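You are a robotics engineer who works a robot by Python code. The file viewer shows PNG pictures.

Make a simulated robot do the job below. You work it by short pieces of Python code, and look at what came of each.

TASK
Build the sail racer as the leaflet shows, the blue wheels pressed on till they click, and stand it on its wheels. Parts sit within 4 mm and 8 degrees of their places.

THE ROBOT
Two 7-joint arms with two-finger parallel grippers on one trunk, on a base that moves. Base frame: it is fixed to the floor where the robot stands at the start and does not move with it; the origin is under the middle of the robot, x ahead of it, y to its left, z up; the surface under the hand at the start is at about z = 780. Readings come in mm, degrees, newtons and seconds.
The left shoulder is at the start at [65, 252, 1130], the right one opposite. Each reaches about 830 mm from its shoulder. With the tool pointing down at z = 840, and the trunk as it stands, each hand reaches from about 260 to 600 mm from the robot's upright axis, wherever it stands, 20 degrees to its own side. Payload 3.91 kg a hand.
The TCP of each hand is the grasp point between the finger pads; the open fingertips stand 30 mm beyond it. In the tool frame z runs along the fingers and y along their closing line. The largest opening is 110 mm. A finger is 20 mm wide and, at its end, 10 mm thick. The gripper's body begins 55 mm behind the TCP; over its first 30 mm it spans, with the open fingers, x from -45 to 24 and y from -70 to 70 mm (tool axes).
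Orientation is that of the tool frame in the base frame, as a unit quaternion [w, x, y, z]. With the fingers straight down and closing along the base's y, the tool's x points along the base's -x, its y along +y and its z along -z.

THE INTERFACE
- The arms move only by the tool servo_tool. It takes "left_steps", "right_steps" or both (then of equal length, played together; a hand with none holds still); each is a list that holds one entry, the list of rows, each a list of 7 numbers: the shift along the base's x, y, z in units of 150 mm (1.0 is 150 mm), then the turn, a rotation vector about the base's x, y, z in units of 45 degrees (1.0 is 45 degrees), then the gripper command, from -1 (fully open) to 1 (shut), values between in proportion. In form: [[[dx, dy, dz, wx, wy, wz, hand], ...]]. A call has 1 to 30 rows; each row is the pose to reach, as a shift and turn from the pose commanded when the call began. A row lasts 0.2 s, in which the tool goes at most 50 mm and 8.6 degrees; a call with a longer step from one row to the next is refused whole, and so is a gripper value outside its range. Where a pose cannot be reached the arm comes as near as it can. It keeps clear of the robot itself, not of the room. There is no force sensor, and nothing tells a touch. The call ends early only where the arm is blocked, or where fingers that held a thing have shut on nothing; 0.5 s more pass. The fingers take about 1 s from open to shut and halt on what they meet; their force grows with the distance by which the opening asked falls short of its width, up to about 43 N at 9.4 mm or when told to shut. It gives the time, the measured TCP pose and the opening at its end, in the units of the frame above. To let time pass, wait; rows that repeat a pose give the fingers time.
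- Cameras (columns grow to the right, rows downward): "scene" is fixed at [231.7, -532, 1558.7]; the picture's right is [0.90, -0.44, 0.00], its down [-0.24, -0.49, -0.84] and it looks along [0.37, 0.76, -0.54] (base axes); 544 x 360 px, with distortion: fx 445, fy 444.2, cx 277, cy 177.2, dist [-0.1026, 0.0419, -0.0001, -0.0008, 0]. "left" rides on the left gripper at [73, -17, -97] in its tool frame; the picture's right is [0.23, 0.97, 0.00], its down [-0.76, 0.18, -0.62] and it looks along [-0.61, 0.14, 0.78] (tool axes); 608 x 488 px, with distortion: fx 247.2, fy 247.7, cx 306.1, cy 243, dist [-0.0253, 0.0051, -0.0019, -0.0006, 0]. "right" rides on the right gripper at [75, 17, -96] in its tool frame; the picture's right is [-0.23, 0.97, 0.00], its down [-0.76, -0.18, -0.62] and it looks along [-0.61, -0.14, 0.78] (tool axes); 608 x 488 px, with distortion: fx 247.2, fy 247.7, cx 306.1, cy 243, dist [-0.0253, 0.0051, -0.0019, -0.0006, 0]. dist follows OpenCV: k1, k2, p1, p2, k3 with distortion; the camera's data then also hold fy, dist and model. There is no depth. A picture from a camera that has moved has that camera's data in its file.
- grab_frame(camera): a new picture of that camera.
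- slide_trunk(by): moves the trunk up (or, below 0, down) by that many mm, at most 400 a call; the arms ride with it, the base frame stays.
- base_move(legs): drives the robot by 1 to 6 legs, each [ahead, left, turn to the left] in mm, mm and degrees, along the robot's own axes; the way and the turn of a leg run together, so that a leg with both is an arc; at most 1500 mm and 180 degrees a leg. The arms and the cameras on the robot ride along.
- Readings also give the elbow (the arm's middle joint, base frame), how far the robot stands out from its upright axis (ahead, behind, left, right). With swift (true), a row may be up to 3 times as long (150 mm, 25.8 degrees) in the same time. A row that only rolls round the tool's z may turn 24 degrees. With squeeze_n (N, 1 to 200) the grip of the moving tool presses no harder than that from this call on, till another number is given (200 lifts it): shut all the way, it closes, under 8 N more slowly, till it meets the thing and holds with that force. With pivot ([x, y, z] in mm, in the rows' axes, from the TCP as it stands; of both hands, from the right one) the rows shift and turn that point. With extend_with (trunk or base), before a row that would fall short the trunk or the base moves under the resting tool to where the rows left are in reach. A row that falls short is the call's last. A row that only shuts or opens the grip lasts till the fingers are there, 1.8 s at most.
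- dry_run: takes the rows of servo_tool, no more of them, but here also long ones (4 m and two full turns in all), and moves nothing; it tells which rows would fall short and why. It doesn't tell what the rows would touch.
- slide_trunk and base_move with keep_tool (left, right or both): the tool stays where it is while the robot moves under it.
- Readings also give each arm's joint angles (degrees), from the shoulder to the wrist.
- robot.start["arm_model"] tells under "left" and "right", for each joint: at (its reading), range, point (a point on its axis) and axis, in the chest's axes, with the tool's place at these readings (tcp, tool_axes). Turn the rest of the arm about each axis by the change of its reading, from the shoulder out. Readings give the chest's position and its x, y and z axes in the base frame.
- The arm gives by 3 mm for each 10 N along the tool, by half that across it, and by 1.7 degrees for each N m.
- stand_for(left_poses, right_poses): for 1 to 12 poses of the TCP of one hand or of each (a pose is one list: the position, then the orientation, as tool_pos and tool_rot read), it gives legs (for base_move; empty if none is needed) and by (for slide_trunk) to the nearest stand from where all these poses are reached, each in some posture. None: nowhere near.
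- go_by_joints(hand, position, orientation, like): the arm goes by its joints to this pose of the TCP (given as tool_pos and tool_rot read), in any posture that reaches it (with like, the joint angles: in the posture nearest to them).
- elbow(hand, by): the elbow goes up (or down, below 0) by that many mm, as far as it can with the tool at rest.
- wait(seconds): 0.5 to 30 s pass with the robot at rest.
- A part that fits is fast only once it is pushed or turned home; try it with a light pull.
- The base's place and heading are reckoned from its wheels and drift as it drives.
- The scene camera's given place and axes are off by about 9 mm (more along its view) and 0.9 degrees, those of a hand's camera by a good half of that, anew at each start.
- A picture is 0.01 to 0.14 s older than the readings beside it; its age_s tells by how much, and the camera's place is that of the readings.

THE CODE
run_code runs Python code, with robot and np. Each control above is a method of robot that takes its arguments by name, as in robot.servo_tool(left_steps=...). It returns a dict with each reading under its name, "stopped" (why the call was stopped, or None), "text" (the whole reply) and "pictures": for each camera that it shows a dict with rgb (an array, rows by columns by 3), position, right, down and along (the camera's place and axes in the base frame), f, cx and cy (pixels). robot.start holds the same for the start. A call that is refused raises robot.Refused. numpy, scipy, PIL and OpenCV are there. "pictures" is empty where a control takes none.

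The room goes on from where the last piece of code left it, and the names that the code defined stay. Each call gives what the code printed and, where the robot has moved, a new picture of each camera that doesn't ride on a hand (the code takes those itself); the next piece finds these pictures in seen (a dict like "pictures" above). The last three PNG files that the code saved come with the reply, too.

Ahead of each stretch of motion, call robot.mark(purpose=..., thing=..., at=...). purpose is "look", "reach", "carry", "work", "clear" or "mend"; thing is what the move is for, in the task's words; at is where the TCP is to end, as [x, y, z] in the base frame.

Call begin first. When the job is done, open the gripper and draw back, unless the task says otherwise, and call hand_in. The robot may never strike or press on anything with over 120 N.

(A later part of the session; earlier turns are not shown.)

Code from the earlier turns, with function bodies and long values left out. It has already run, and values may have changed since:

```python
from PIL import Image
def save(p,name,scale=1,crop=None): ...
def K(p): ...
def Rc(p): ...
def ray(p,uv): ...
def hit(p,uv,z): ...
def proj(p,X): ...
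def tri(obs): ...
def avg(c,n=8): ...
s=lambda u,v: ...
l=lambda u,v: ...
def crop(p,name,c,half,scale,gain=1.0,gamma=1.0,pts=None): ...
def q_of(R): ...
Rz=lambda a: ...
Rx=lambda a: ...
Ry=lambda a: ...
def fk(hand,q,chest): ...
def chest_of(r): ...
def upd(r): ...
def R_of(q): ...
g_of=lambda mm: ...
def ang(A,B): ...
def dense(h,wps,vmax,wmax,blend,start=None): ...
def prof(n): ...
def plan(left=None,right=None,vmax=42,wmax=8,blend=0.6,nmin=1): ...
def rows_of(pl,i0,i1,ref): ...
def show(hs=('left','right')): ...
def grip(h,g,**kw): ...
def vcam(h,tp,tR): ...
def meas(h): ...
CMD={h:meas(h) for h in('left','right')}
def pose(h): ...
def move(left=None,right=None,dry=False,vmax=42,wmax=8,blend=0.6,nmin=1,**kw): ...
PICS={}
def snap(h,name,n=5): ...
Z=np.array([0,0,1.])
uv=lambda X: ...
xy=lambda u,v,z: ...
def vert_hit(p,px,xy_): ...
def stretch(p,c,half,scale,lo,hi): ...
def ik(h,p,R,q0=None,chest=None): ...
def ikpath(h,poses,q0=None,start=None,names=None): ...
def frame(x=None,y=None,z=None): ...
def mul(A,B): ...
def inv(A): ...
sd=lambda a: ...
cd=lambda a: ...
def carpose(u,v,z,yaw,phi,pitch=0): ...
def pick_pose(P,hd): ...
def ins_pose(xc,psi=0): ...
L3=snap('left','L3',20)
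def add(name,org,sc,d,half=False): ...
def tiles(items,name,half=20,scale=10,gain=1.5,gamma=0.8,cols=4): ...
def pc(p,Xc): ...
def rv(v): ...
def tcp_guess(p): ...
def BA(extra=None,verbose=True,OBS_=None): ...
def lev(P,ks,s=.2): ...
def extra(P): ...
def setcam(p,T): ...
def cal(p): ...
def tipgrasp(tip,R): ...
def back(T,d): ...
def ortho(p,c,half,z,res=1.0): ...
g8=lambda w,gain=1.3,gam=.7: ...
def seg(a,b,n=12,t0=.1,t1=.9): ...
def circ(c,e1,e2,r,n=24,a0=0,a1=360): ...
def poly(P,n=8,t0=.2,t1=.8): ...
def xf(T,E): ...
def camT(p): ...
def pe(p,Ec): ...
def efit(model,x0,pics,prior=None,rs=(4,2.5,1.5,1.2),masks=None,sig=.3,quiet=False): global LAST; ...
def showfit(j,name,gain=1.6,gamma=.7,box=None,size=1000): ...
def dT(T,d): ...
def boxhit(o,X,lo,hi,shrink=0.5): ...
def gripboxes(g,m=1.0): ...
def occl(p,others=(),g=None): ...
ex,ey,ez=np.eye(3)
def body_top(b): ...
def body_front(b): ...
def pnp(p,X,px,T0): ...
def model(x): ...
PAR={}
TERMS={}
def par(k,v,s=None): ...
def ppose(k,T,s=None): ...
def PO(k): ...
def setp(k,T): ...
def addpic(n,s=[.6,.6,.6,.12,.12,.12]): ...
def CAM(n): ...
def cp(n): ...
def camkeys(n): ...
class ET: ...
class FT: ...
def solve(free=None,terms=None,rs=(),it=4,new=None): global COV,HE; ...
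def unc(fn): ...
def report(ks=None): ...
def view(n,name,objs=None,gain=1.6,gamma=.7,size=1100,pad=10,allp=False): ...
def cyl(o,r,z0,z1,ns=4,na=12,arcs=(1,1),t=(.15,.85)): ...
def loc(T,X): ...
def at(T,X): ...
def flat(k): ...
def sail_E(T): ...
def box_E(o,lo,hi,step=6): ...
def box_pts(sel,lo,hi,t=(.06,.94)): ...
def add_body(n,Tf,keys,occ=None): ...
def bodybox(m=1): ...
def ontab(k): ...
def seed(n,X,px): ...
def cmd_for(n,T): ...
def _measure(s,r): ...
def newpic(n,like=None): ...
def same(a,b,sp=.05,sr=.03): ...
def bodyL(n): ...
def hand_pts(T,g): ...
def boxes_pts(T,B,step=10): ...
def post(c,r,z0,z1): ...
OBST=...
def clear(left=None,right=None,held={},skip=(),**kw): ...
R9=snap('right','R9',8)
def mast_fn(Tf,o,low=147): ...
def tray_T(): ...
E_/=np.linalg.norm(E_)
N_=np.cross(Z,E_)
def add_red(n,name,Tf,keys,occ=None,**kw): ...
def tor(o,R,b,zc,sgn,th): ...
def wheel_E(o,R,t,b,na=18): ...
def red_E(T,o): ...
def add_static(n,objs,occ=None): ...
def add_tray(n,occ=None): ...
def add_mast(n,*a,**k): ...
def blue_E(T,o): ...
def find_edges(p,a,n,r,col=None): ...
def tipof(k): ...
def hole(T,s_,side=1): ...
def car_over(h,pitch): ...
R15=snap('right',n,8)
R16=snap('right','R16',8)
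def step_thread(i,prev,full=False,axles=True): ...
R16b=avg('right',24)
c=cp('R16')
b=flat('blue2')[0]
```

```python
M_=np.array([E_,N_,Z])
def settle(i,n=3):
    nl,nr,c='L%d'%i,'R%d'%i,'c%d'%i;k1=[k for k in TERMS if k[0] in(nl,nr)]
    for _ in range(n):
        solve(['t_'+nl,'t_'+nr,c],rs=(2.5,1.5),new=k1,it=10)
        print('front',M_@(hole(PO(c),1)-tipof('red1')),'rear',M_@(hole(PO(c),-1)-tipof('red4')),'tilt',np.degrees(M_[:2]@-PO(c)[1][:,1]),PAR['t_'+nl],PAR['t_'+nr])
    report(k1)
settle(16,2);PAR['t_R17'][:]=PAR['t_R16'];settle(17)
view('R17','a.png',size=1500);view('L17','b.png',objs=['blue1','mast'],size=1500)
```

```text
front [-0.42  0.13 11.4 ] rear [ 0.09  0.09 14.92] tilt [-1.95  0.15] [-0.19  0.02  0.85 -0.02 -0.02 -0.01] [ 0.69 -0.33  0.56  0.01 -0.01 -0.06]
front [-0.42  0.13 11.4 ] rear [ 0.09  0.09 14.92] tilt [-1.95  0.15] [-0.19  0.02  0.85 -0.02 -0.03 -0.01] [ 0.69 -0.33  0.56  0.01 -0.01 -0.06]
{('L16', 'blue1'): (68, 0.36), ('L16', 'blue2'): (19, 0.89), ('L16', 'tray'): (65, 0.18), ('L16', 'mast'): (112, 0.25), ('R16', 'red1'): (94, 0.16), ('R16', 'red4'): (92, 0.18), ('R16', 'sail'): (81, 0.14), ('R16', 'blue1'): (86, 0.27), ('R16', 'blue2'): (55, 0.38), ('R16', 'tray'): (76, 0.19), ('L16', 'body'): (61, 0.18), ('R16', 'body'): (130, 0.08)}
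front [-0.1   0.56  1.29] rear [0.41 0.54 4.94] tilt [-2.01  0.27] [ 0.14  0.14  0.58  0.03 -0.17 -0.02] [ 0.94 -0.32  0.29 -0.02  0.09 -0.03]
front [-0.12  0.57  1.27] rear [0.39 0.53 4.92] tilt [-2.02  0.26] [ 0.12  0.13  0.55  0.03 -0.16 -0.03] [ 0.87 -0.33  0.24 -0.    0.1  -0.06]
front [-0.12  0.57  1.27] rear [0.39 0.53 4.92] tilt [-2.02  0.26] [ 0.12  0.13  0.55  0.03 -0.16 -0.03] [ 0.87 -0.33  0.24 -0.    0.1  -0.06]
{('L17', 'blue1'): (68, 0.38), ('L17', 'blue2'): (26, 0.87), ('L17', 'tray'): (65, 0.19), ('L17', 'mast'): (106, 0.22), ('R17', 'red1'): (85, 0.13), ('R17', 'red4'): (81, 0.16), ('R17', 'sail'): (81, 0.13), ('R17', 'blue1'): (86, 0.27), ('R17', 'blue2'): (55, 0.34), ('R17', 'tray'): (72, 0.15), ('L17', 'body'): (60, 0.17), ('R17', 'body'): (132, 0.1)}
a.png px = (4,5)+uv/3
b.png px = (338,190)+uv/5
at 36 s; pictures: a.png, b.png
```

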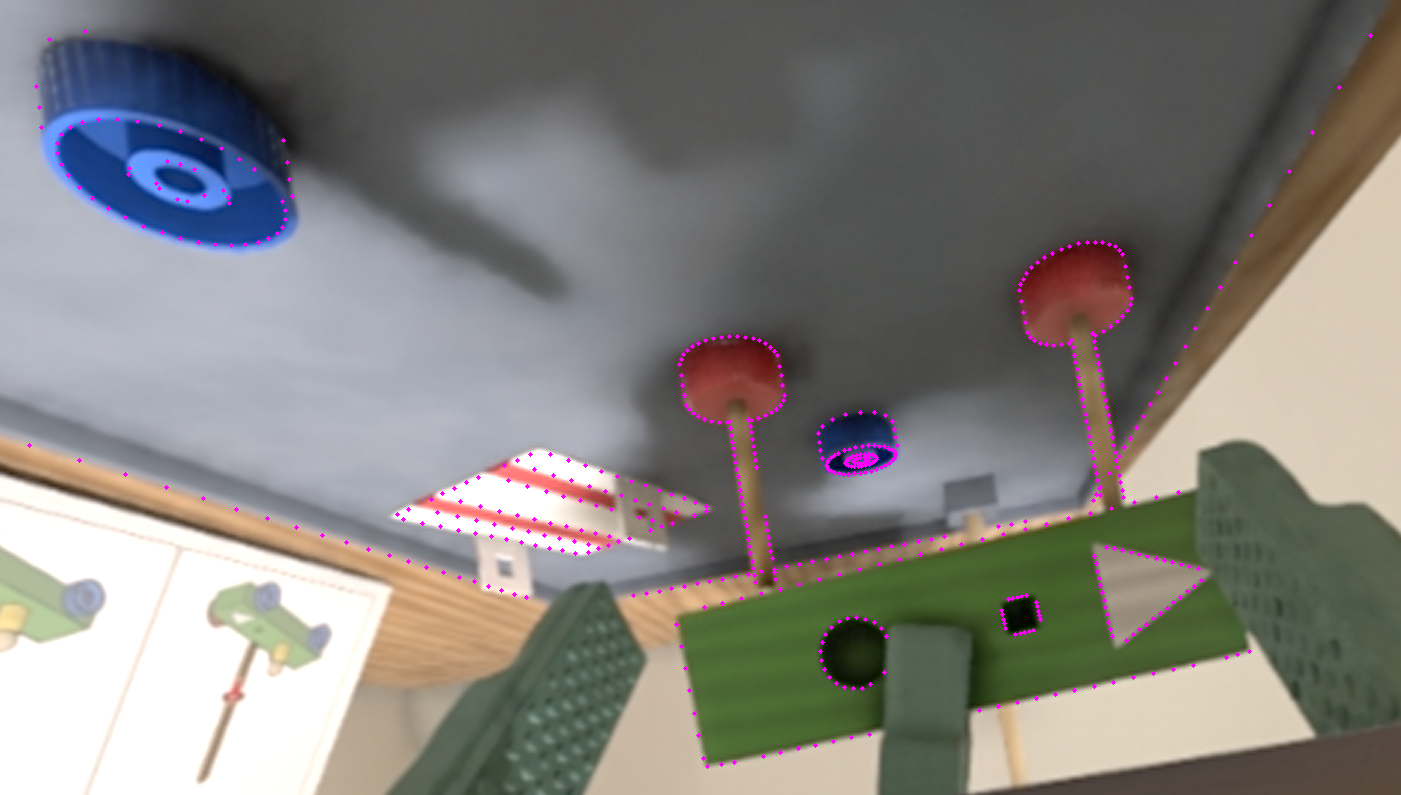

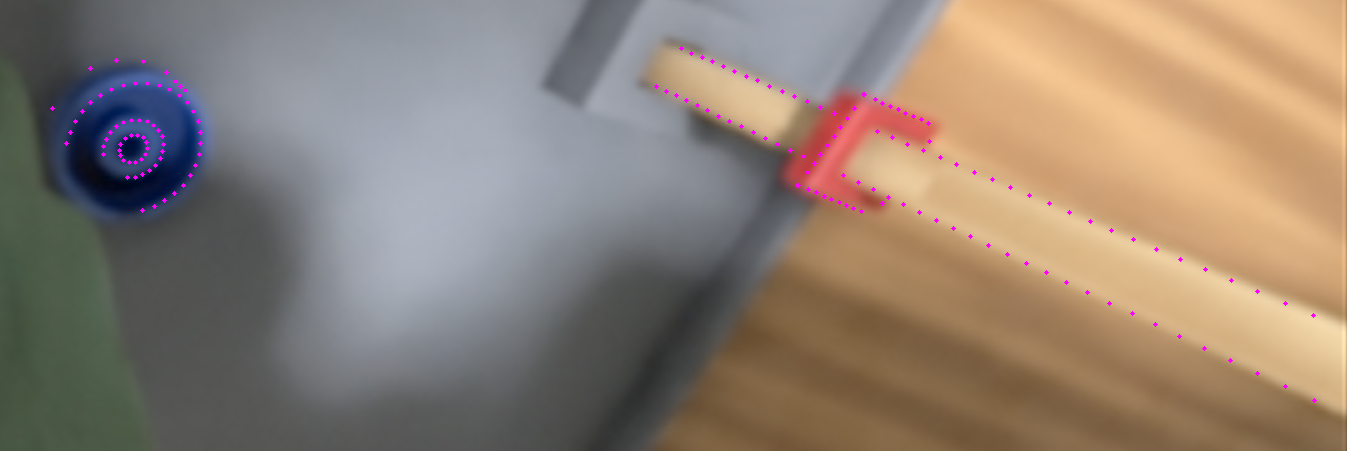

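```python
def blue_E(T,o):
    rw,tw,rh,rb,ri,b,th=PAR['blue'];o=loc(T,o)
    return xf(T,np.vstack([wheel_E(o,rw,tw,b,8)[:14],circ([0,0,th],ex,ey,rh,14),circ([0,0,th],ex,ey,rb,24),circ([0,0,tw],ex,ey,ri,36)]))
par('blue',[14.7,12.6,3,6.05,13.3,.7,11.7],[.05,50,50,50,50,.01,50])
PAR['mast'][2:]=[99,103];PAR['mastp'][5]=-1
for _ in range(2):
    sv=solve(rs=(2,1.3),it=8)
    for c in('c16','c17'):print('front',M_@(hole(PO(c),1)-tipof('red1')),'rear',M_@(hole(PO(c),-1)-tipof('red4')),'tilt',np.degrees(M_[:2]@-PO(c)[1][:,1]))
for k in('he_left','he_right','z0','red','blue','holes','body','sail','mast','mastp','tray'):print(k,PAR[k],sv[k])
report()
view('R17','a.png',objs=['blue2'],size=900);view('L17','b.png',objs=['blue1','mast'],size=1500)
```

```text
front [-0.37  0.15 11.41] rear [ 0.06  0.06 14.93] tilt [-1.94  0.13]
front [-0.09  0.58  1.29] rear [0.34 0.47 4.94] tilt [-2.02  0.23]
front [-0.37  0.14 11.41] rear [ 0.07  0.06 14.93] tilt [-1.94  0.14]
front [-0.09  0.59  1.28] rear [0.34 0.48 4.93] tilt [-2.02  0.24]
he_left [ 2.31  2.67 -4.73  0.13  0.07  0.32] [0.17 0.16 0.31 0.05 0.05 0.06]
he_right [-11.78   0.6   -0.58   0.56  -0.46  -0.04] [0.15 0.17 0.28 0.05 0.04 0.05]
z0 [784.47] [0.26]
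red [14.75 12.27  2.99 69.9   0.82] [0.02 0.1  0.01 0.1  0.11]
blue [14.62 12.72  3.05  5.95 13.51  0.7  11.14] [0.03 0.06 0.04 0.03 0.03 0.01 0.07]
holes [51.81 -4.13  3.75] [0.07 0.03 0.02]
body [149.13  43.85  23.97  41.66  69.72  28.13  19.93   9.43 -25.85   9.77] [0.17 0.06 0.05 0.07 0.11 0.09 0.07 0.05 0.08 0.03]
sail [95.51 83.8   1.41 13.81 27.94] [0.12 0.14 0.08 0.06 0.06]
mast [  7.91  15.89  99.05 103.29] [0.04 0.11 0.3  0.27]
mastp [ 0.16 -0.51  3.1   0.14  0.25 -3.76] [0.24 0.3  0.33 0.1  0.05 0.39]
tray [219.67 603.4   19.02 447.61 317.69 794.  ] [0.32 0.35 0.05 0.45 0.37 0.26]
{('L0', 'red1'): (90, 0.23), ('L0', 'red2'): (87, 0.32), ('L0', 'blue1'): (86, 0.34), ('L0', 'blue2'): (86, 0.37), ('L0', 'sail'): (88, 0.06), ('L2', 'red1'): (95, 0.18), ('L2', 'red2'): (93, 0.28), ('L2', 'blue1'): (84, 0.29), ('L2', 'blue2'): (85, 0.27), ('L2', 'sail'): (14, 0.09), ('L3', 'blue1'): (75, 0.13), ('L3', 'sail'): (86, 0.09), ('L6', 'red1'): (97, 0.14), ('L6', 'red2'): (95, 0.34), ('L6', 'blue1'): (87, 0.14), ('L6', 'blue2'): (14, 0.64), ('L6', 'sail'): (32, 0.12), ('R3', 'body'): (166, 0.11), ('R2', 'body'): (124, 0.13), ('R4', 'body'): (149, 0.11), ('R5', 'body'): (117, 0.16), ('R6', 'body'): (117, 0.13), ('L6', 'body'): (102, 0.14), ('R6', 'red1'): (95, 0.14), ('R6', 'blue1'): (42, 0.21), ('R6', 'blue2'): (58, 0.26), ('L7', 'body'): (71, 0.11), ('L7', 'red1'): (61, 0.17), ('L7', 'red2'): (95, 0.25), ('L7', 'blue1'): (18, 0.13), ('L7', 'sail'): (12, 0.14), ('R7', 'red1'): (95, 0.16), ('R7', 'blue1'): (41, 0.26), ('R7', 'blue2'): (57, 0.24), ('L8', 'body'): (54, 0.17), ('R8', 'body'): (115, 0.11), ('L8', 'red1'): (51, 0.18), ('L8', 'red2'): (90, 0.17), ('L8', 'blue1'): (15, 0.08), ('L8', 'blue2'): (80, 0.23), ('L8', 'sail'): (11, 0.13), ('R8', 'red1'): (95, 0.11), ('R8',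 'blue1'): (31, 0.25), ('R8', 'blue2'): (14, 0.26), ('R9', 'red1'): (95, 0.13), ('R9', 'red2'): (95, 0.18), ('R9', 'blue1'): (72, 0.17), ('R9', 'sail'): (81, 0.1), ('L9', 'red1'): (75, 0.2), ('L9', 'red2'): (26, 0.36), ('L9', 'body'): (55, 0.2), ('L0', 'tray'): (69, 0.2), ('L0', 'mast'): (108, 0.14), ('L2', 'tray'): (24, 0.2), ('L2', 'mast'): (85, 0.2), ('L3', 'tray'): (60, 0.2), ('L3', 'mast'): (101, 0.2), ('L6', 'tray'): (39, 0.24), ('L7', 'tray'): (12, 0.26), ('L8', 'tray'): (12, 0.24), ('L9', 'tray'): (51, 0.19), ('L9', 'mast'): (114, 0.18), ('R6', 'tray'): (48, 0.15), ('R6', 'mast'): (120, 0.24), ('R7', 'tray'): (48, 0.12), ('R7', 'mast'): (120, 0.19), ('R8', 'tray'): (54, 0.19), ('R8', 'mast'): (121, 0.22), ('R9', 'tray'): (68, 0.17), ('R10', 'red1'): (95, 0.1), ('R10', 'red2'): (94, 0.23), ('R10', 'sail'): (79, 0.14), ('R10', 'tray'): (52, 0.17), ('R11', 'red1'): (94, 0.11), ('R11', 'sail'): (80, 0.13), ('R11', 'tray'): (54, 0.17), ('R11', 'ax'): (54, 0.23), ('R12', 'red1'): (93, 0.12), ('R12', 'sail'): (81, 0.11), ('R12', 'tray'): (52, 0.1), ('R12', 'ax'): (52, 0.19), ('R12', 'blue1'): (84, 0.2), ('R12', 'mast'): (86, 0.24), ('R13', 'red1'): (94, 0.12), ('R13', 'sail'): (81, 0.13), ('R13', 'blue1'): (87, 0.18), ('R13', 'tray'): (53, 0.11), ('R13', 'mast'): (83, 0.24), ('R13', 'red3'): (54, 0.21), ('R14', 'red1'): (94, 0.14), ('R14', 'sail'): (82, 0.13), ('R14', 'blue1'): (81, 0.2), ('R14', 'tray'): (53, 0.11), ('R14', 'mast'): (78, 0.28), ('R15', 'red1'): (94, 0.13), ('R15', 'sail'): (76, 0.13), ('R15', 'blue1'): (45, 0.25), ('R15', 'red4'): (90, 0.25), ('R15', 'tray'): (50, 0.1), ('L16', 'blue1'): (69, 0.15), ('L16', 'blue2'): (19, 0.9), ('L16', 'tray'): (65, 0.15), ('L16', 'mast'): (112, 0.24), ('R16', 'red1'): (94, 0.16), ('R16', 'red4'): (91, 0.17), ('R16', 'sail'):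 (79, 0.13), ('R16', 'blue1'): (87, 0.19), ('R16', 'blue2'): (80, 0.21), ('R16', 'tray'): (76, 0.16), ('L16', 'body'): (60, 0.15), ('R16', 'body'): (130, 0.09), ('L17', 'blue1'): (68, 0.17), ('L17', 'blue2'): (26, 0.71), ('L17', 'tray'): (65, 0.16), ('L17', 'mast'): (105, 0.22), ('R17', 'red1'): (85, 0.13), ('R17', 'red4'): (81, 0.15), ('R17', 'sail'): (81, 0.12), ('R17', 'blue1'): (88, 0.13), ('R17', 'blue2'): (81, 0.18), ('R17', 'tray'): (72, 0.13), ('L17', 'body'): (58, 0.14), ('R17', 'body'): (132, 0.1)}
a.png px = (6,5)+uv/8
b.png px = (339,190)+uv/5
at 36 s; pictures: a.png, b.png
```

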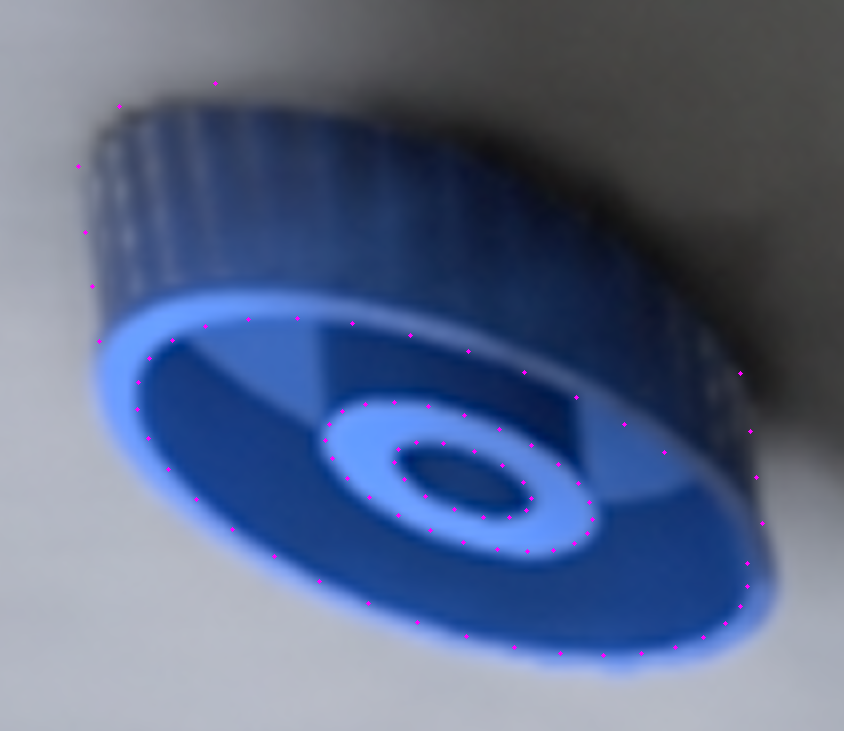

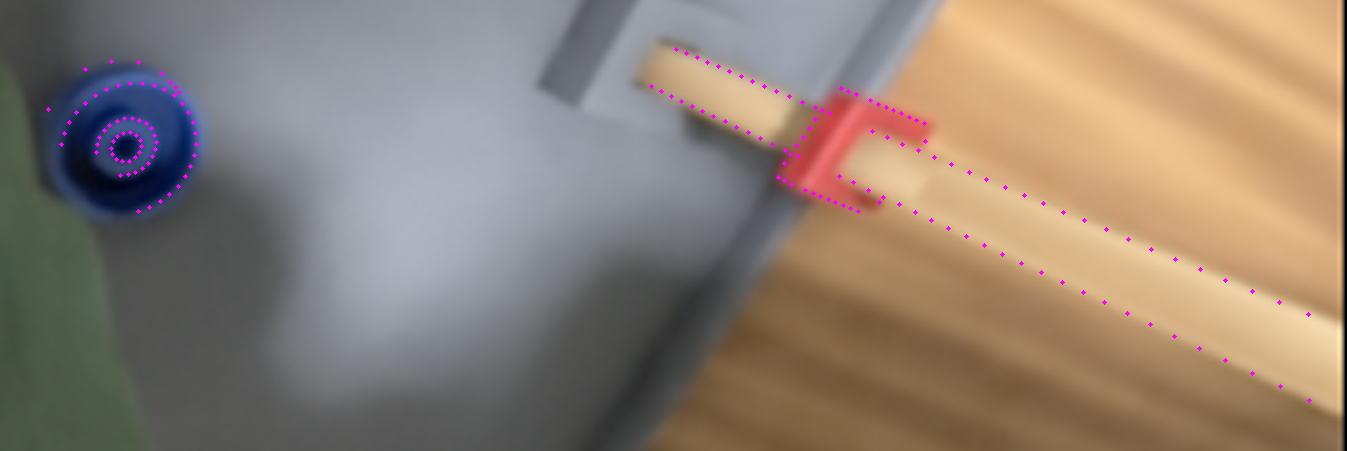

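```python
_solve=solve
def solve(free=None,terms=None,rs=(),it=8,new=None): return _solve(free,terms,rs,it,new)
p0=CMD['left'][0]-.1*E_-.45*N_
r=move(left=[(p0-.4*Z,None),(p0-3.6*Z,None)],vmax=1.5,blend=.1)
snap('right','R18',6);snap('left','L18',8);step_thread(18,17);settle(18,1)
crop(PICS['R18'],'a.png',(320,175),(110,100),6,1.8,.7)
```

```text
left rows 5 cmd [388.94 427.3  903.38] meas-cmd [0.26 0.   0.02] [-0.17 -0.12  0.03]
left [389.2, 427.3, 903.4] [-0.114, -0.202, 0.972, -0.025] gap 23.5 q [-38.1, 137.2, 52.3, 120.9, 109.7, -68.1, 68.3] elb [232.7, 639.1, 1221.1]
R18 camtcp-cmd [ 0.88  0.1  -0.3 ] [ -3. -34.   8.] fk-cmd [1.96 0.84 0.71]
L18 camtcp-cmd [0.14 0.46 0.24] [ -8. -10.  21.] fk-cmd [ 0.59  0.53 -0.24]
{('L18', 'blue1'): (66, 0.19), ('L18', 'blue2'): (32, 0.51), ('L18', 'tray'): (62, 0.19), ('L18', 'mast'): (93, 0.2), ('R18', 'red1'): (82, 0.15), ('R18', 'red4'): (80, 0.23), ('R18', 'sail'): (80, 0.12), ('R18', 'blue1'): (85, 0.14), ('R18', 'blue2'): (78, 0.17), ('R18', 'tray'): (52, 0.17), ('L18', 'body'): (57, 0.12), ('R18', 'body'): (128, 0.13)}
front [-0.5   0.47 -2.29] [0.06 0.13 0.08]
rear [-0.06  0.31  1.34] [0.06 0.12 0.08]
tilt [-2.    0.26] act-cmd [0.17 0.75 0.33] [-0.34  0.52  0.2   0.01 -0.04 -0.05] [ 0.71 -0.34  0.2  -0.01  0.08 -0.08]
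front [-0.49  0.38 -2.27] rear [-0.05  0.25  1.34] tilt [-1.99  0.25] [-0.3   0.45  0.24  0.03 -0.06 -0.03] [ 0.73 -0.36  0.22 -0.01  0.08 -0.08]
{('L18', 'blue1'): (67, 0.17), ('L18', 'blue2'): (34, 0.55), ('L18', 'tray'): (62, 0.16), ('L18', 'mast'): (93, 0.19), ('R18', 'red1'): (82, 0.15), ('R18', 'red4'): (79, 0.22), ('R18', 'sail'): (82, 0.12), ('R18', 'blue1'): (87, 0.14), ('R18', 'blue2'): (80, 0.18), ('R18', 'tray'): (55, 0.17), ('L18', 'body'): (59, 0.12), ('R18', 'body'): (128, 0.12)}
a.png px = (210,75)+uv/6
at 37 s; pictures: scene, a.png
```

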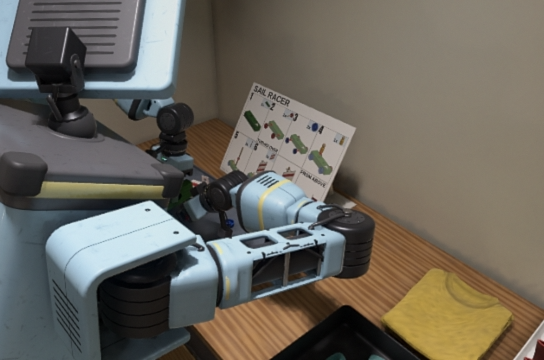

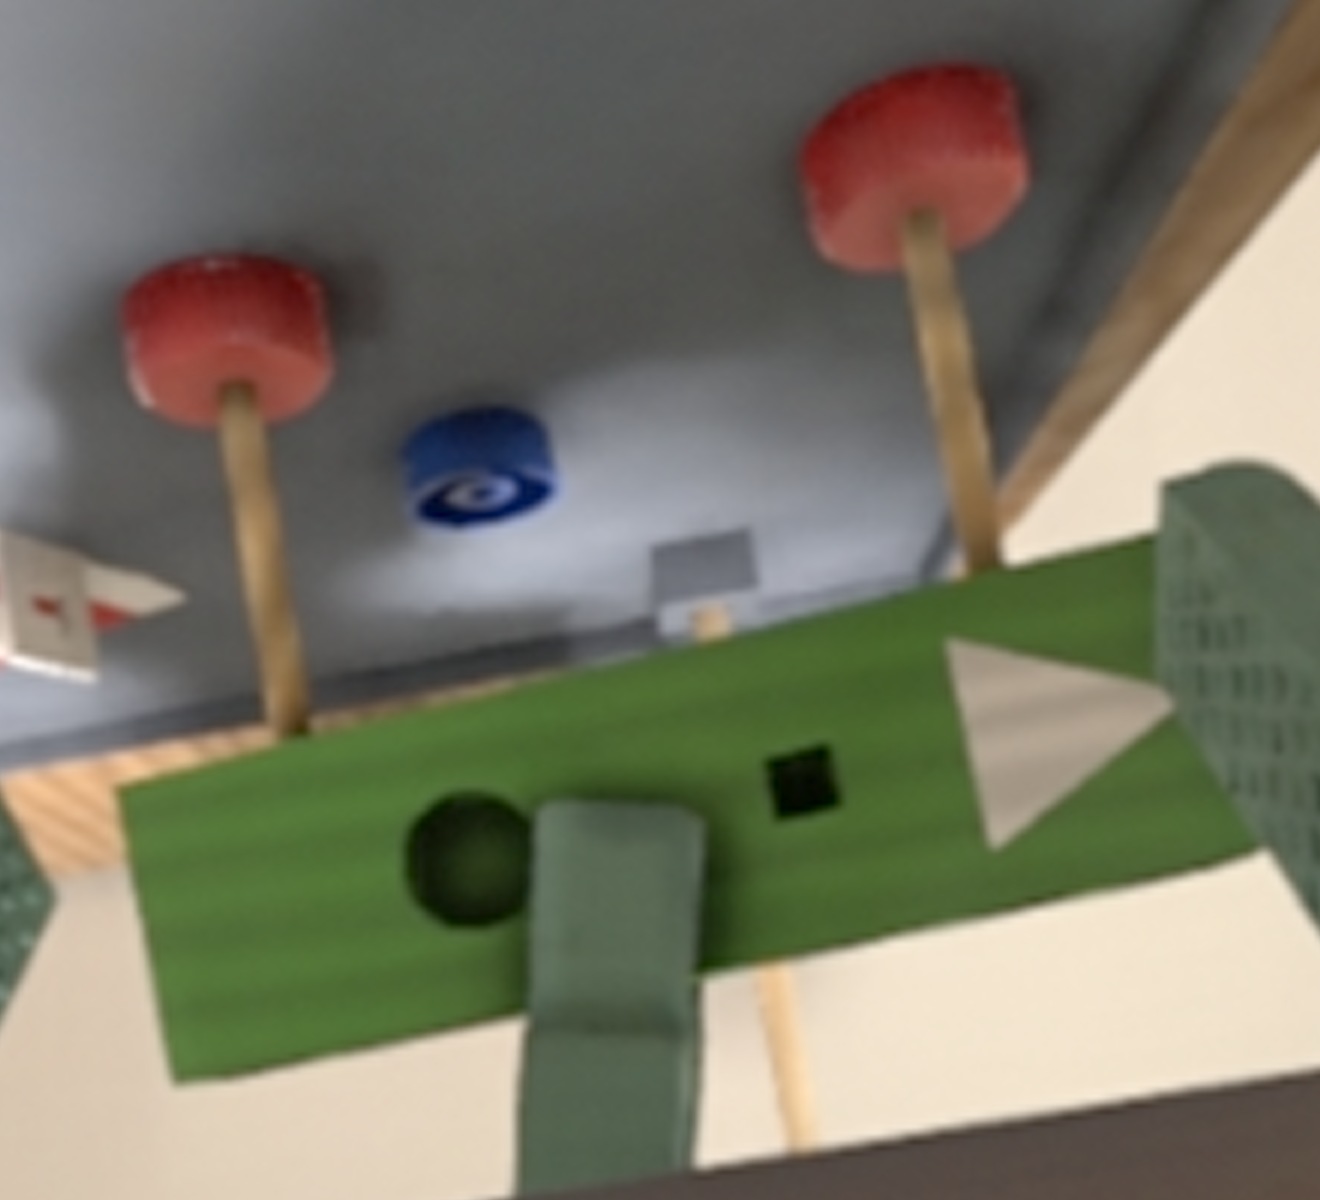

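```python
r=move(left=[(CMD['left'][0]+.1*E_-.3*N_-4*Z,None)],vmax=1.5)
snap('right','R19',6);snap('left','L19',8);step_thread(19,18)
```

```text
left rows 5 cmd [389.16 427.06 899.38] meas-cmd [ 0.44  0.94 -0.28] [-0.17 -0.12  0.03]
left [389.6, 428.0, 899.1] [-0.114, -0.202, 0.972, -0.025] gap 23.5 q [-38.6, 137.4, 52.0, 120.8, 109.2, -67.5, 68.4] elb [231.4, 640.2, 1218.0]
R19 camtcp-cmd [ 0.9   0.11 -0.18] [ -2. -34.   7.] fk-cmd [1.97 0.84 0.75]
L19 camtcp-cmd [-0.49  1.95 -0.86] [-1. -4. 21.] fk-cmd [ 0.46  0.37 -0.82]
{('L19', 'blue1'): (66, 0.19), ('L19', 'blue2'): (41, 0.39), ('L19', 'tray'): (61, 0.17), ('L19', 'mast'): (90, 0.25), ('R19', 'red1'): (74, 0.14), ('R19', 'red4'): (75, 0.17), ('R19', 'sail'): (81, 0.13), ('R19', 'blue1'): (88, 0.16), ('R19', 'blue2'): (81, 0.19), ('R19', 'tray'): (44, 0.18), ('L19', 'body'): (57, 0.13), ('R19', 'body'): (129, 0.13)}
front [-0.43  0.49 -7.15] [0.06 0.13 0.08]
rear [-0.    0.39 -3.45] [0.06 0.12 0.08]
tilt [-2.04  0.3 ] act-cmd [ 0.11  1.15 -0.46] [-0.34 -0.35  0.11 -0.08 -0.07 -0.03] [ 0.75 -0.28  0.22 -0.01  0.03 -0.02]
at 38 s; pictures: scene
```

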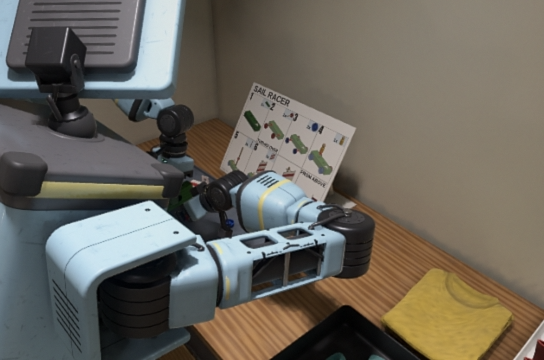

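```python
inh=mul(inv(PO('t_L19')),PO('c19'))
W=[cmd_for('L19',mul(car_over(h,p),inv(inh))) for h,p in((-18,0),(-57.0,0))]
r=move(left=W,vmax=6,blend=.3)
snap('right','R20',6);snap('left','L20',8);step_thread(20,19,axles=False)
save(PICS['R20'],'r.png',2);save(PICS['L20'],'l.png',2)
```

```text
left rows 11 cmd [391.26 427.24 847.3 ] meas-cmd [ 0.24 -1.64 -1.4 ] [-0.03 -0.19 -0.14]
left [391.5, 425.6, 845.9] [-0.131, -0.201, 0.97, -0.025] gap 23.5 q [-45.7, 140.1, 50.1, 116.8, 105.7, -63.7, 67.8] elb [254.5, 638.4, 1190.2]
R20 camtcp-cmd [ 0.89  0.11 -0.09] [ -2. -34.   8.] fk-cmd [ 1.4  -0.36 -0.38]
L20 camtcp-cmd [-0.33  1.15 -0.62] [  3. -22.  15.] fk-cmd [-0.49 -1.61 -1.7 ]
{('L20', 'blue1'): (76, 0.15), ('L20', 'tray'): (29, 0.12), ('L20', 'mast'): (54, 0.23), ('R20', 'sail'): (68, 0.12), ('R20', 'blue2'): (79, 0.16), ('R20', 'tray'): (56, 0.16), ('L20', 'body'): (54, 0.22), ('R20', 'body'): (145, 0.2)}
front [ -0.62  -0.98 -57.15] [0.1  0.11 0.16]
rear [ -0.12  -1.03 -56.61] [0.1  0.13 0.12]
tilt [-0.3  -0.18] act-cmd [-0.42  0.01 -0.33] [-0.35  0.08  0.67 -0.01 -0.06  0.02] [ 0.76 -0.44  0.12  0.02  0.02  0.  ]
at 41 s; pictures: scene, r.png, l.png
```

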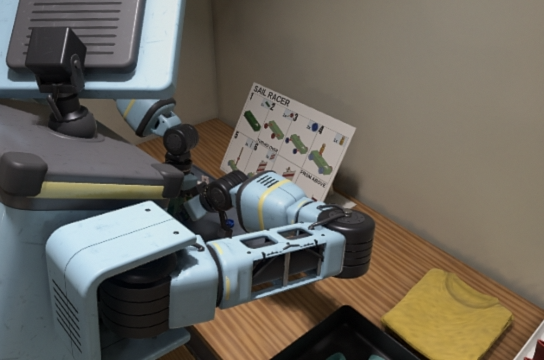

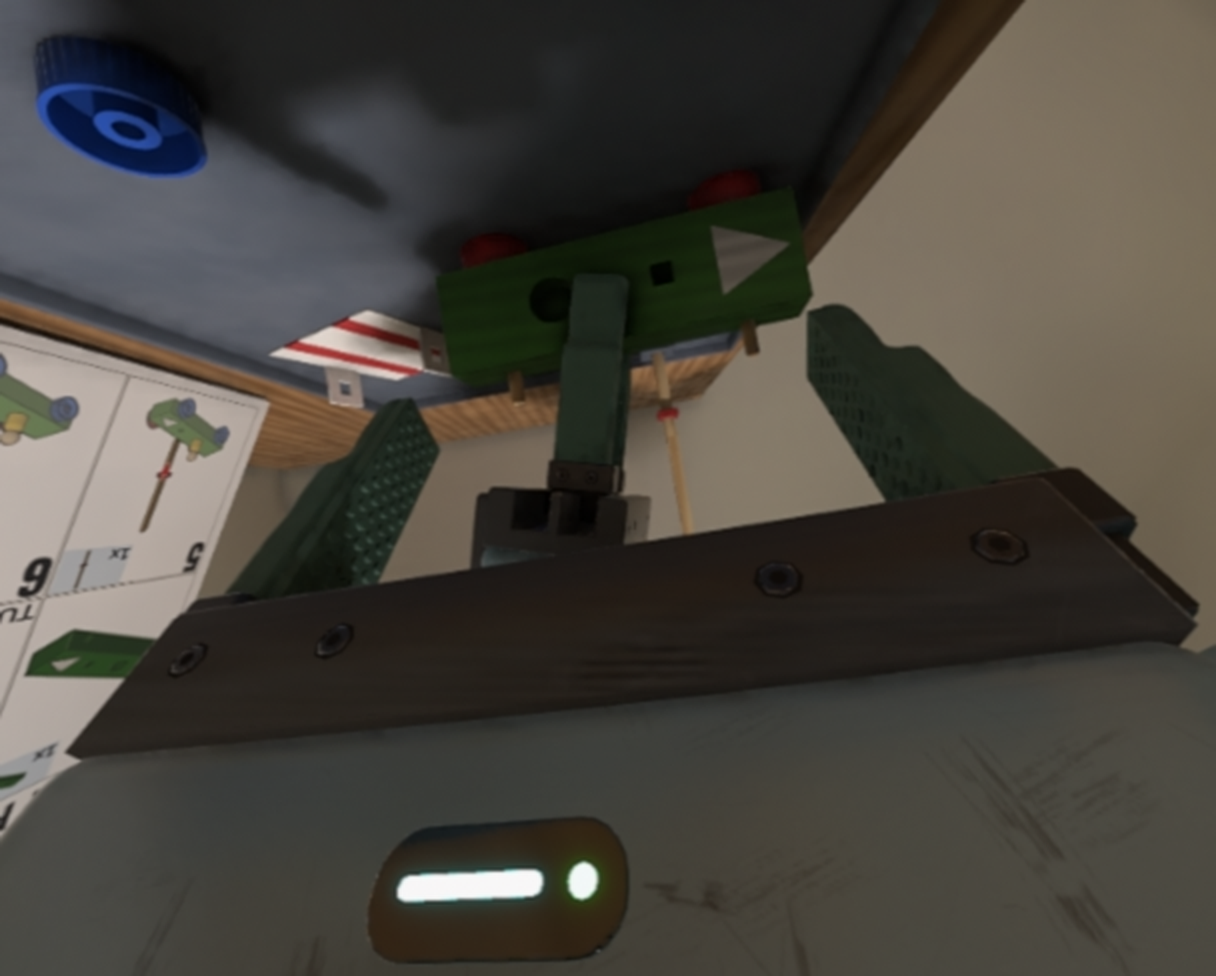

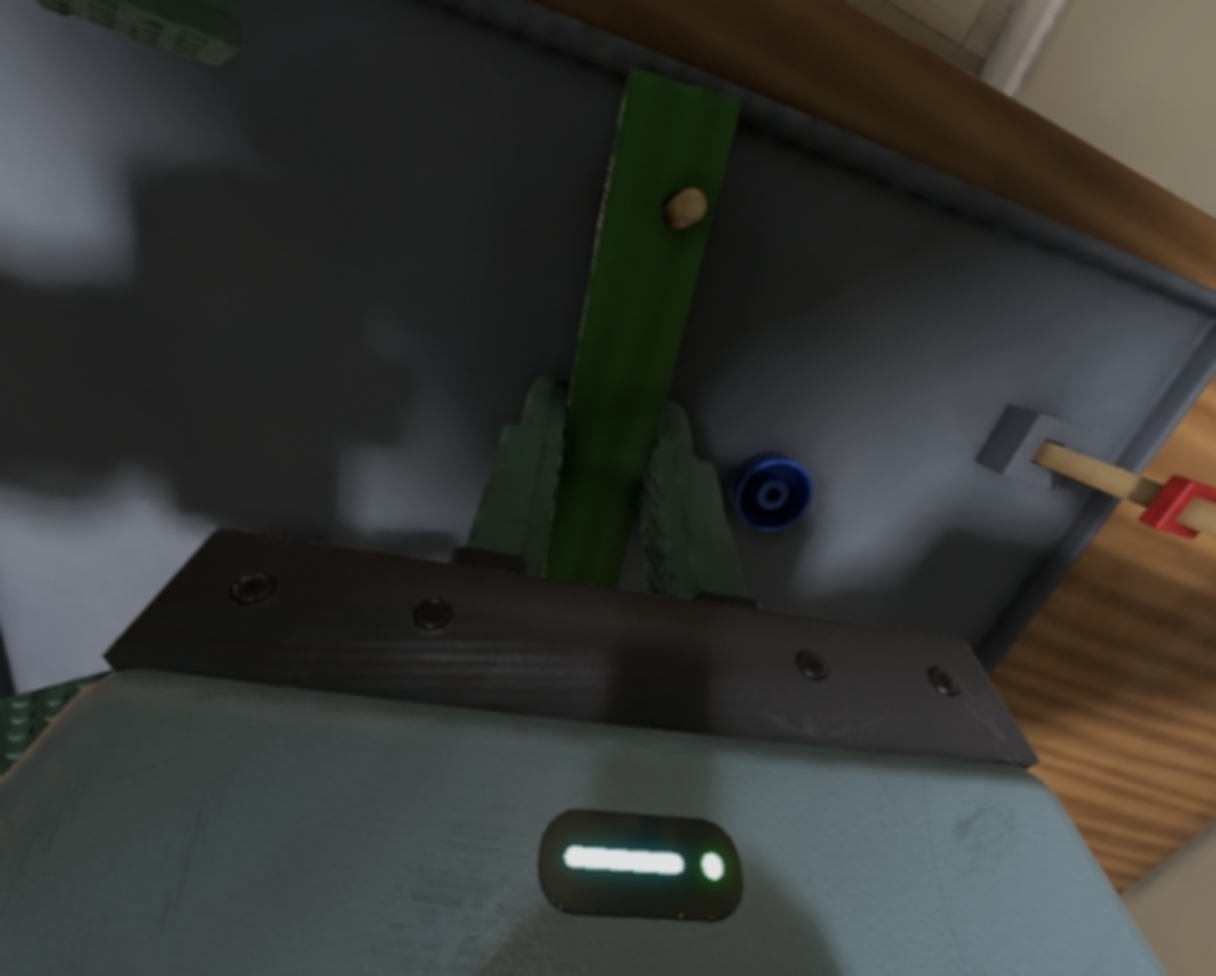

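```python
OBST.pop('red1');OBST.pop('red2')
OBST['car']=np.vstack([boxes_pts(PO('c20'),bodybox(0),5),post(PAR['red1'],3,782,855),post(PAR['red4'],3,782,855)])
Rd=frame(x=-E_,z=-Z)
Tb=cmd_for('L20',(flat('blue1')[0]+(30+2.5)*Z,Rd))
robot.mark(purpose='clear',thing='green body',at=(CMD['left'][0]+45*Z).tolist())
grip('left',g_of(46))
lw=[(CMD['left'][0]+42*Z+6*E_,None),(Tb[0]+72*Z,Tb[1]),(Tb[0]+25*Z,Tb[1])]
clear(left=lw,vmax=18,blend=.5)
robot.mark(purpose='reach',thing='blue wheel',at=Tb[0].tolist())
r=move(left=lw,vmax=18,blend=.5)
snap('right','R21',8);snap('left','L21',12)
save(PICS['R21'],'r.png',2);save(PICS['L21'],'l.png',2)
```

```text
left [391.5, 425.5, 846.0] [-0.131, -0.201, 0.97, -0.025] gap 46.8 q [-45.7, 140.1, 50.1, 116.8, 105.7, -63.7, 67.8] elb [254.5, 638.4, 1190.2]
{'hands': [8, 18, 31, 44, 58, 71, 84, 84, 76, 70, 68], 'left-z': (30, 10), 'left-mast': (22, 10), 'left-car': (11, 1)}
left rows 11 cmd [377.21 500.11 842.3 ] meas-cmd [-1.21  0.69 -2.  ] [ 0.01  0.2  -0.45]
left [376.0, 500.8, 840.3] [-0.004, -0.203, 0.979, 0.001] gap 46.8 q [-40.8, 126.1, 43.0, 124.8, 84.4, -59.4, 70.4] elb [180.4, 672.8, 1192.4]
R21 camtcp-cmd [ 0.9   0.11 -0.2 ] [ -3. -34.   7.] fk-cmd [1.82 0.01 0.23]
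L21 camtcp-cmd [ 0.24  2.08 -1.12] [  7.  10. -13.] fk-cmd [-0.03  0.64 -0.59]
at 44 s; pictures: scene, r.png, l.png
```

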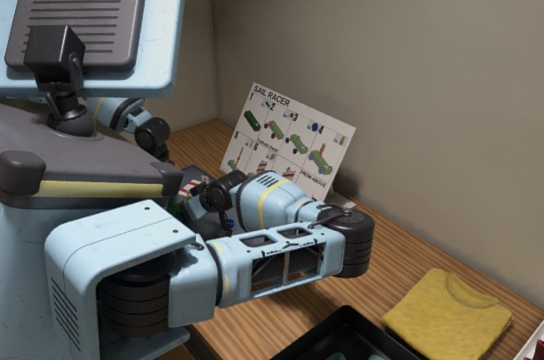

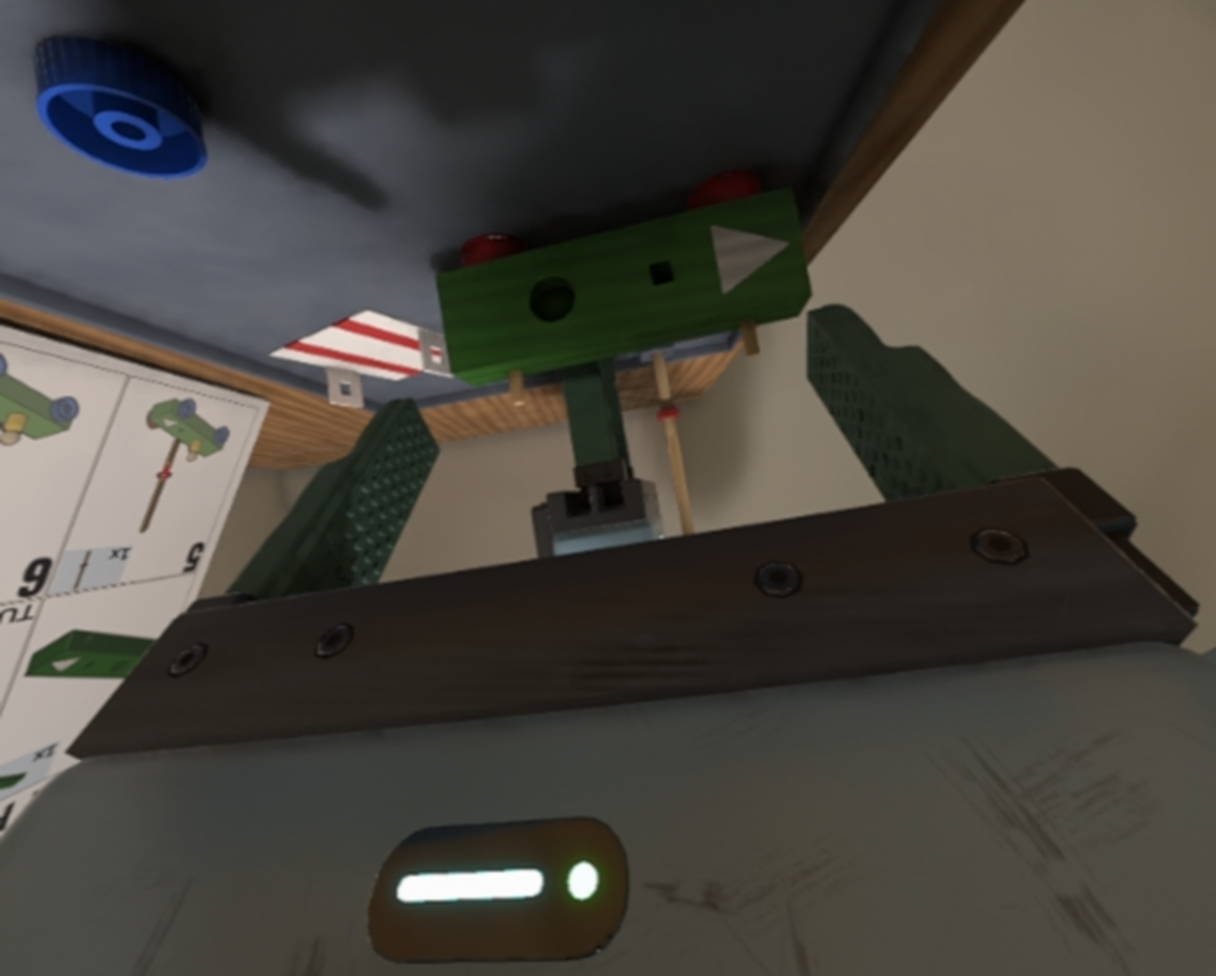

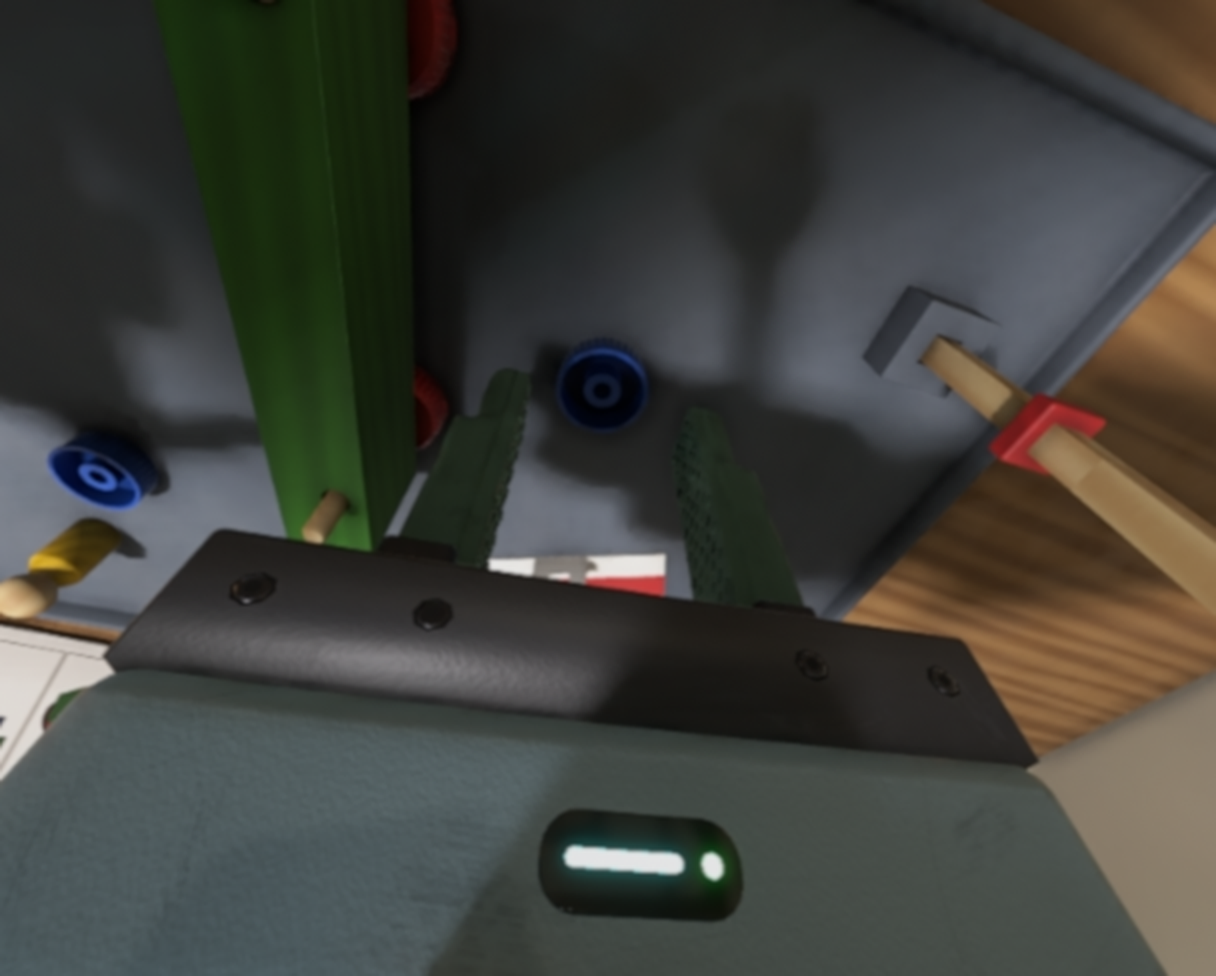

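```python
ppose('cs',PO('c20'),[3,3,1,.5,.5,2]);par('axF',PAR['red1']-.4*N_[:2],2);par('axR',PAR['red4']-.4*N_[:2],2)
def add_stub(n,k,occ=None,z0=57.5):
    o=loc(flat(k),CAM(n)[0]);top=o[2]-70>.4*np.hypot(*o[:2])
    def fn():
        ra,La=PAR['red'][2:4];return xf(flat(k),cyl(o,ra,z0,La,12,10,(0,1),(.08,.92)))
    TERMS[(n,k)]=ET(n,fn,[k,'red','z0'],occ,sig=.25);return [(n,k)]
def add_body2(n,Tf,keys,occ=None):
    o=loc(Tf(),CAM(n)[0]);h=PAR['body'][:3]/2;sel=box_E(o,-h,h,3.5);D=np.linalg.norm(o);top=o[2]-h[2]>.15*D
    def fn():
        b=PAR['body'];E=[box_pts(sel,-b[:3]/2,b[:3]/2,(.04,.96))]
        if top:E.append(body_top(b)[96:])
        return xf(Tf(),np.vstack(E))
    TERMS[(n,'body')]=ET(n,fn,keys+['body'],occ,sig=.4);return [(n,'body')]
par('drv',[8.9,29,8.8,37.5]);par('drvp',[569.3,361.8])
def drv_E(T,o):
    rb,hb_,rh,zh=PAR['drv'];o=loc(T,o);d=o-zh*ez;D=np.linalg.norm(d);d/=D;e1=ez-d*d[2];e1/=np.linalg.norm(e1)
    return xf(T,np.vstack([cyl(o,rb,0.2,hb_,10,12,(1,0),(.08,.85)),circ(zh*ez+d*rh*rh/D,e1,np.cross(d,e1),rh*np.sqrt(1-(rh/D)**2),24,-120,120)]))
def add_drv(n,occ=None,Tf=None,keys=['drvp','z0']):
    o=CAM(n)[0];Tf=Tf or (lambda:flat('drvp'));t=ET(n,lambda:drv_E(Tf(),o),keys+['drv'],occ,sig=.4);t.col=np.vstack([np.tile([2,0,-2.],(32,1)),np.zeros((24,3))]);TERMS[(n,'drv')]=t;return [(n,'drv')]
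def oc(n,other=None,car='cs'):
    def f():
        L=[(PO(car),bodybox(1.2))] if car else []
        if other:L.append((PO('t_'+other),gripboxes(PICS[other]['st'][PICS[other]['hand']+'_finger_gap'])))
        return L
    return f
newpic('L21','L20');newpic('R21','R20')
ks=add_static('L21',['blue1','blue2','sail'])+add_tray('L21',oc('L21'))+add_mast('L21')+add_static('R21',['sail','blue2'],oc('R21','L21'))+add_tray('R21',oc('R21','L21'))+add_mast('R21',oc('R21','L21'))
solve(['t_L21','t_R21'],rs=(4,2.5,1.5),new=ks)
ks+=add_body2('L21',lambda:PO('cs'),['cs'])+add_body2('R21',lambda:PO('cs'),['cs'])+add_stub('L21','axR')+add_stub('R21','axR')+add_stub('R21','axF')+add_stub('L20','axF')+add_drv('L21')+add_drv('L2')+add_drv('L0')
solve(['cs','axF','axR','drv','drvp'],rs=(4,2.5,1.5),new=ks)
sv=solve(rs=(1.5,),new=ks);report(ks)
for k in('he_left','cs','axF','axR','drv','drvp','mastp','mast','t_L21'):print(k,PAR[k],sv[k])
print(M_@(hole(PO('cs'),1,-1)-tipof('axF')),M_@(hole(PO('cs'),-1,-1)-tipof('axR')))
print('wheel in tool',loc(PO('t_L21'),flat('blue1')[0]))
view('L21','a.png',size=1500)
```

```text
{('L21', 'blue1'): (86, 0.11), ('L21', 'blue2'): (82, 0.17), ('L21', 'sail'): (19, 0.19), ('L21', 'tray'): (25, 0.13), ('L21', 'mast'): (70, 0.31), ('R21', 'sail'): (70, 0.14), ('R21', 'blue2'): (82, 0.11), ('R21', 'tray'): (61, 0.16), ('R21', 'mast'): (116, 0.17), ('L21', 'body'): (102, 0.14), ('R21', 'body'): (221, 0.2), ('L21', 'axR'): (30, 0.2), ('R21', 'axR'): (31, 0.44), ('R21', 'axF'): (33, 0.2), ('L20', 'axF'): (34, 0.11), ('L21', 'drv'): (10, 0.15), ('L2', 'drv'): (55, 0.28), ('L0', 'drv'): (56, 0.21)}
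he_left [ 2.43  2.61 -4.85  0.11  0.05  0.32] [0.16 0.15 0.29 0.04 0.04 0.05]
cs [-0.09  0.47 -0.47 -0.6   0.05 -0.15] [0.17 0.17 0.22 0.07 0.05 0.06]
axF [332.03 406.14] [0.18 0.2 ]
axR [426.54 448.14] [0.18 0.18]
drv [ 7.87 33.61  6.64 37.07] [ 0.11 49.6   0.21  0.48]
drvp [571.69 360.12] [0.44 0.29]
mastp [ 0.04 -0.33  3.04  0.17  0.25 -2.9 ] [0.22 0.28 0.32 0.1  0.04 0.26]
mast [  7.95  15.82  98.74 103.03] [0.03 0.07 0.28 0.25]
t_L21 [-0.5  -0.32  0.6  -0.05 -0.04  0.02] [0.16 0.19 0.18 0.05 0.05 0.04]
[ -0.28   0.44 -13.58] [ -0.08  -0.4  -13.55]
wheel in tool [-0.39 -1.39 56.78]
a.png px = (5,0)+uv/2
at 44 s; pictures: a.png
```

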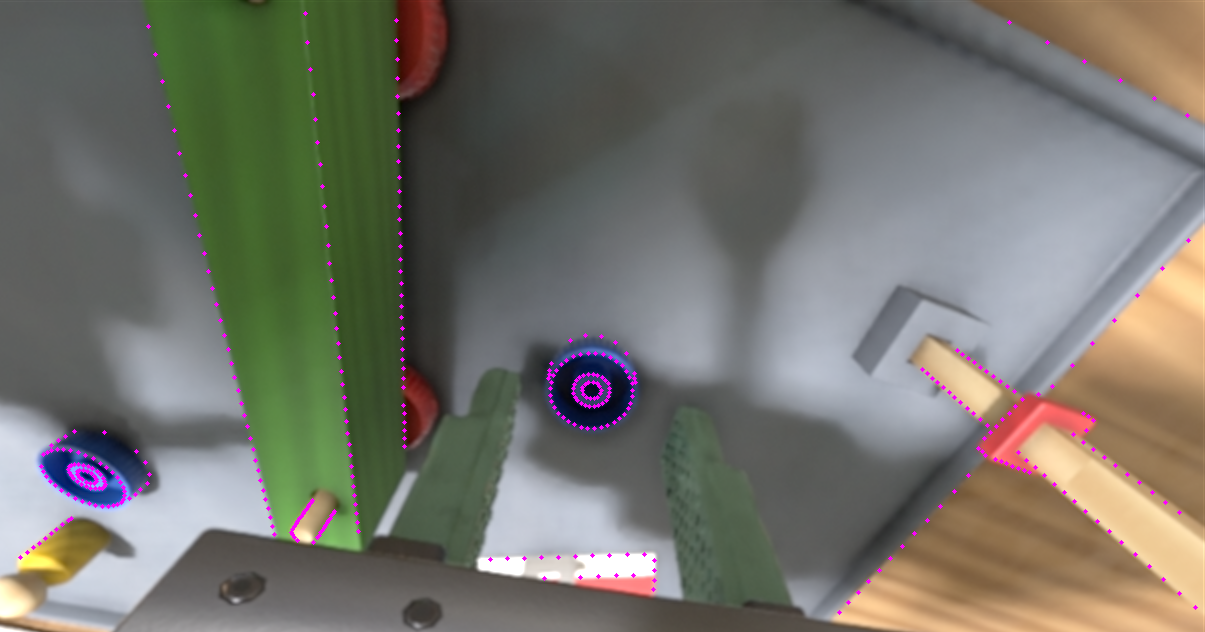

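```python
for k in [k for k in TERMS if k[1]=='drv']:TERMS.pop(k)
Tb=cmd_for('L21',(flat('blue1')[0]+(30+2.2)*Z,Rd))
r=move(left=[(Tb[0]+12*Z,Tb[1],g_of(42)),Tb],vmax=7)
snap('left','L22',10);newpic('L22','L21')
ks=add_static('L22',['blue1','blue2'],oc('L22'))+add_tray('L22',oc('L22'))+add_mast('L22')+add_body2('L22',lambda:PO('cs'),['cs'])
solve(['t_L22'],rs=(4,2.5,1.5),new=ks);report(ks)
w=loc(PO('t_L22'),flat('blue1')[0]);print('wheel in tool',w,np.degrees(PO('t_L22')[1].T@Z))
if abs(w[0])<2 and abs(w[1])<1.5:
    grip('left',1)
    snap('left','L23',12);save(PICS['L23'],'l.png',2)
```

```text
left rows 6 cmd [377.75 499.   817.72] meas-cmd [ 0.85 -0.7  -0.02] [-0.12  0.08 -0.17]
left [378.6, 498.3, 817.7] [0.0, -0.208, 0.978, -0.001] gap 43.4 q [-44.1, 127.6, 42.1, 123.2, 81.2, -56.4, 72.5] elb [185.9, 671.2, 1182.5]
L22 camtcp-cmd [1.11 0.17 0.49] [-18.   7.   5.] fk-cmd [1.09 0.82 0.5 ]
{('L22', 'blue1'): (87, 0.22), ('L22', 'blue2'): (62, 0.13), ('L22', 'tray'): (16, 0.16), ('L22', 'mast'): (52, 0.44), ('L22', 'body'): (88, 0.19)}
wheel in tool [ 0.9   1.   33.73] [ -0.01  -0.24 -57.3 ]
left [378.4, 498.3, 817.7] [0.0, -0.208, 0.978, -0.001] gap 28.8 q [-44.1, 127.6, 42.1, 123.2, 81.2, -56.4, 72.5] elb [185.9, 671.2, 1182.5]
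L23 camtcp-cmd [0.92 0.16 0.49] [-19.   6.   6.] fk-cmd [0.99 0.82 0.55]
at 46 s; pictures: scene, l.png
```

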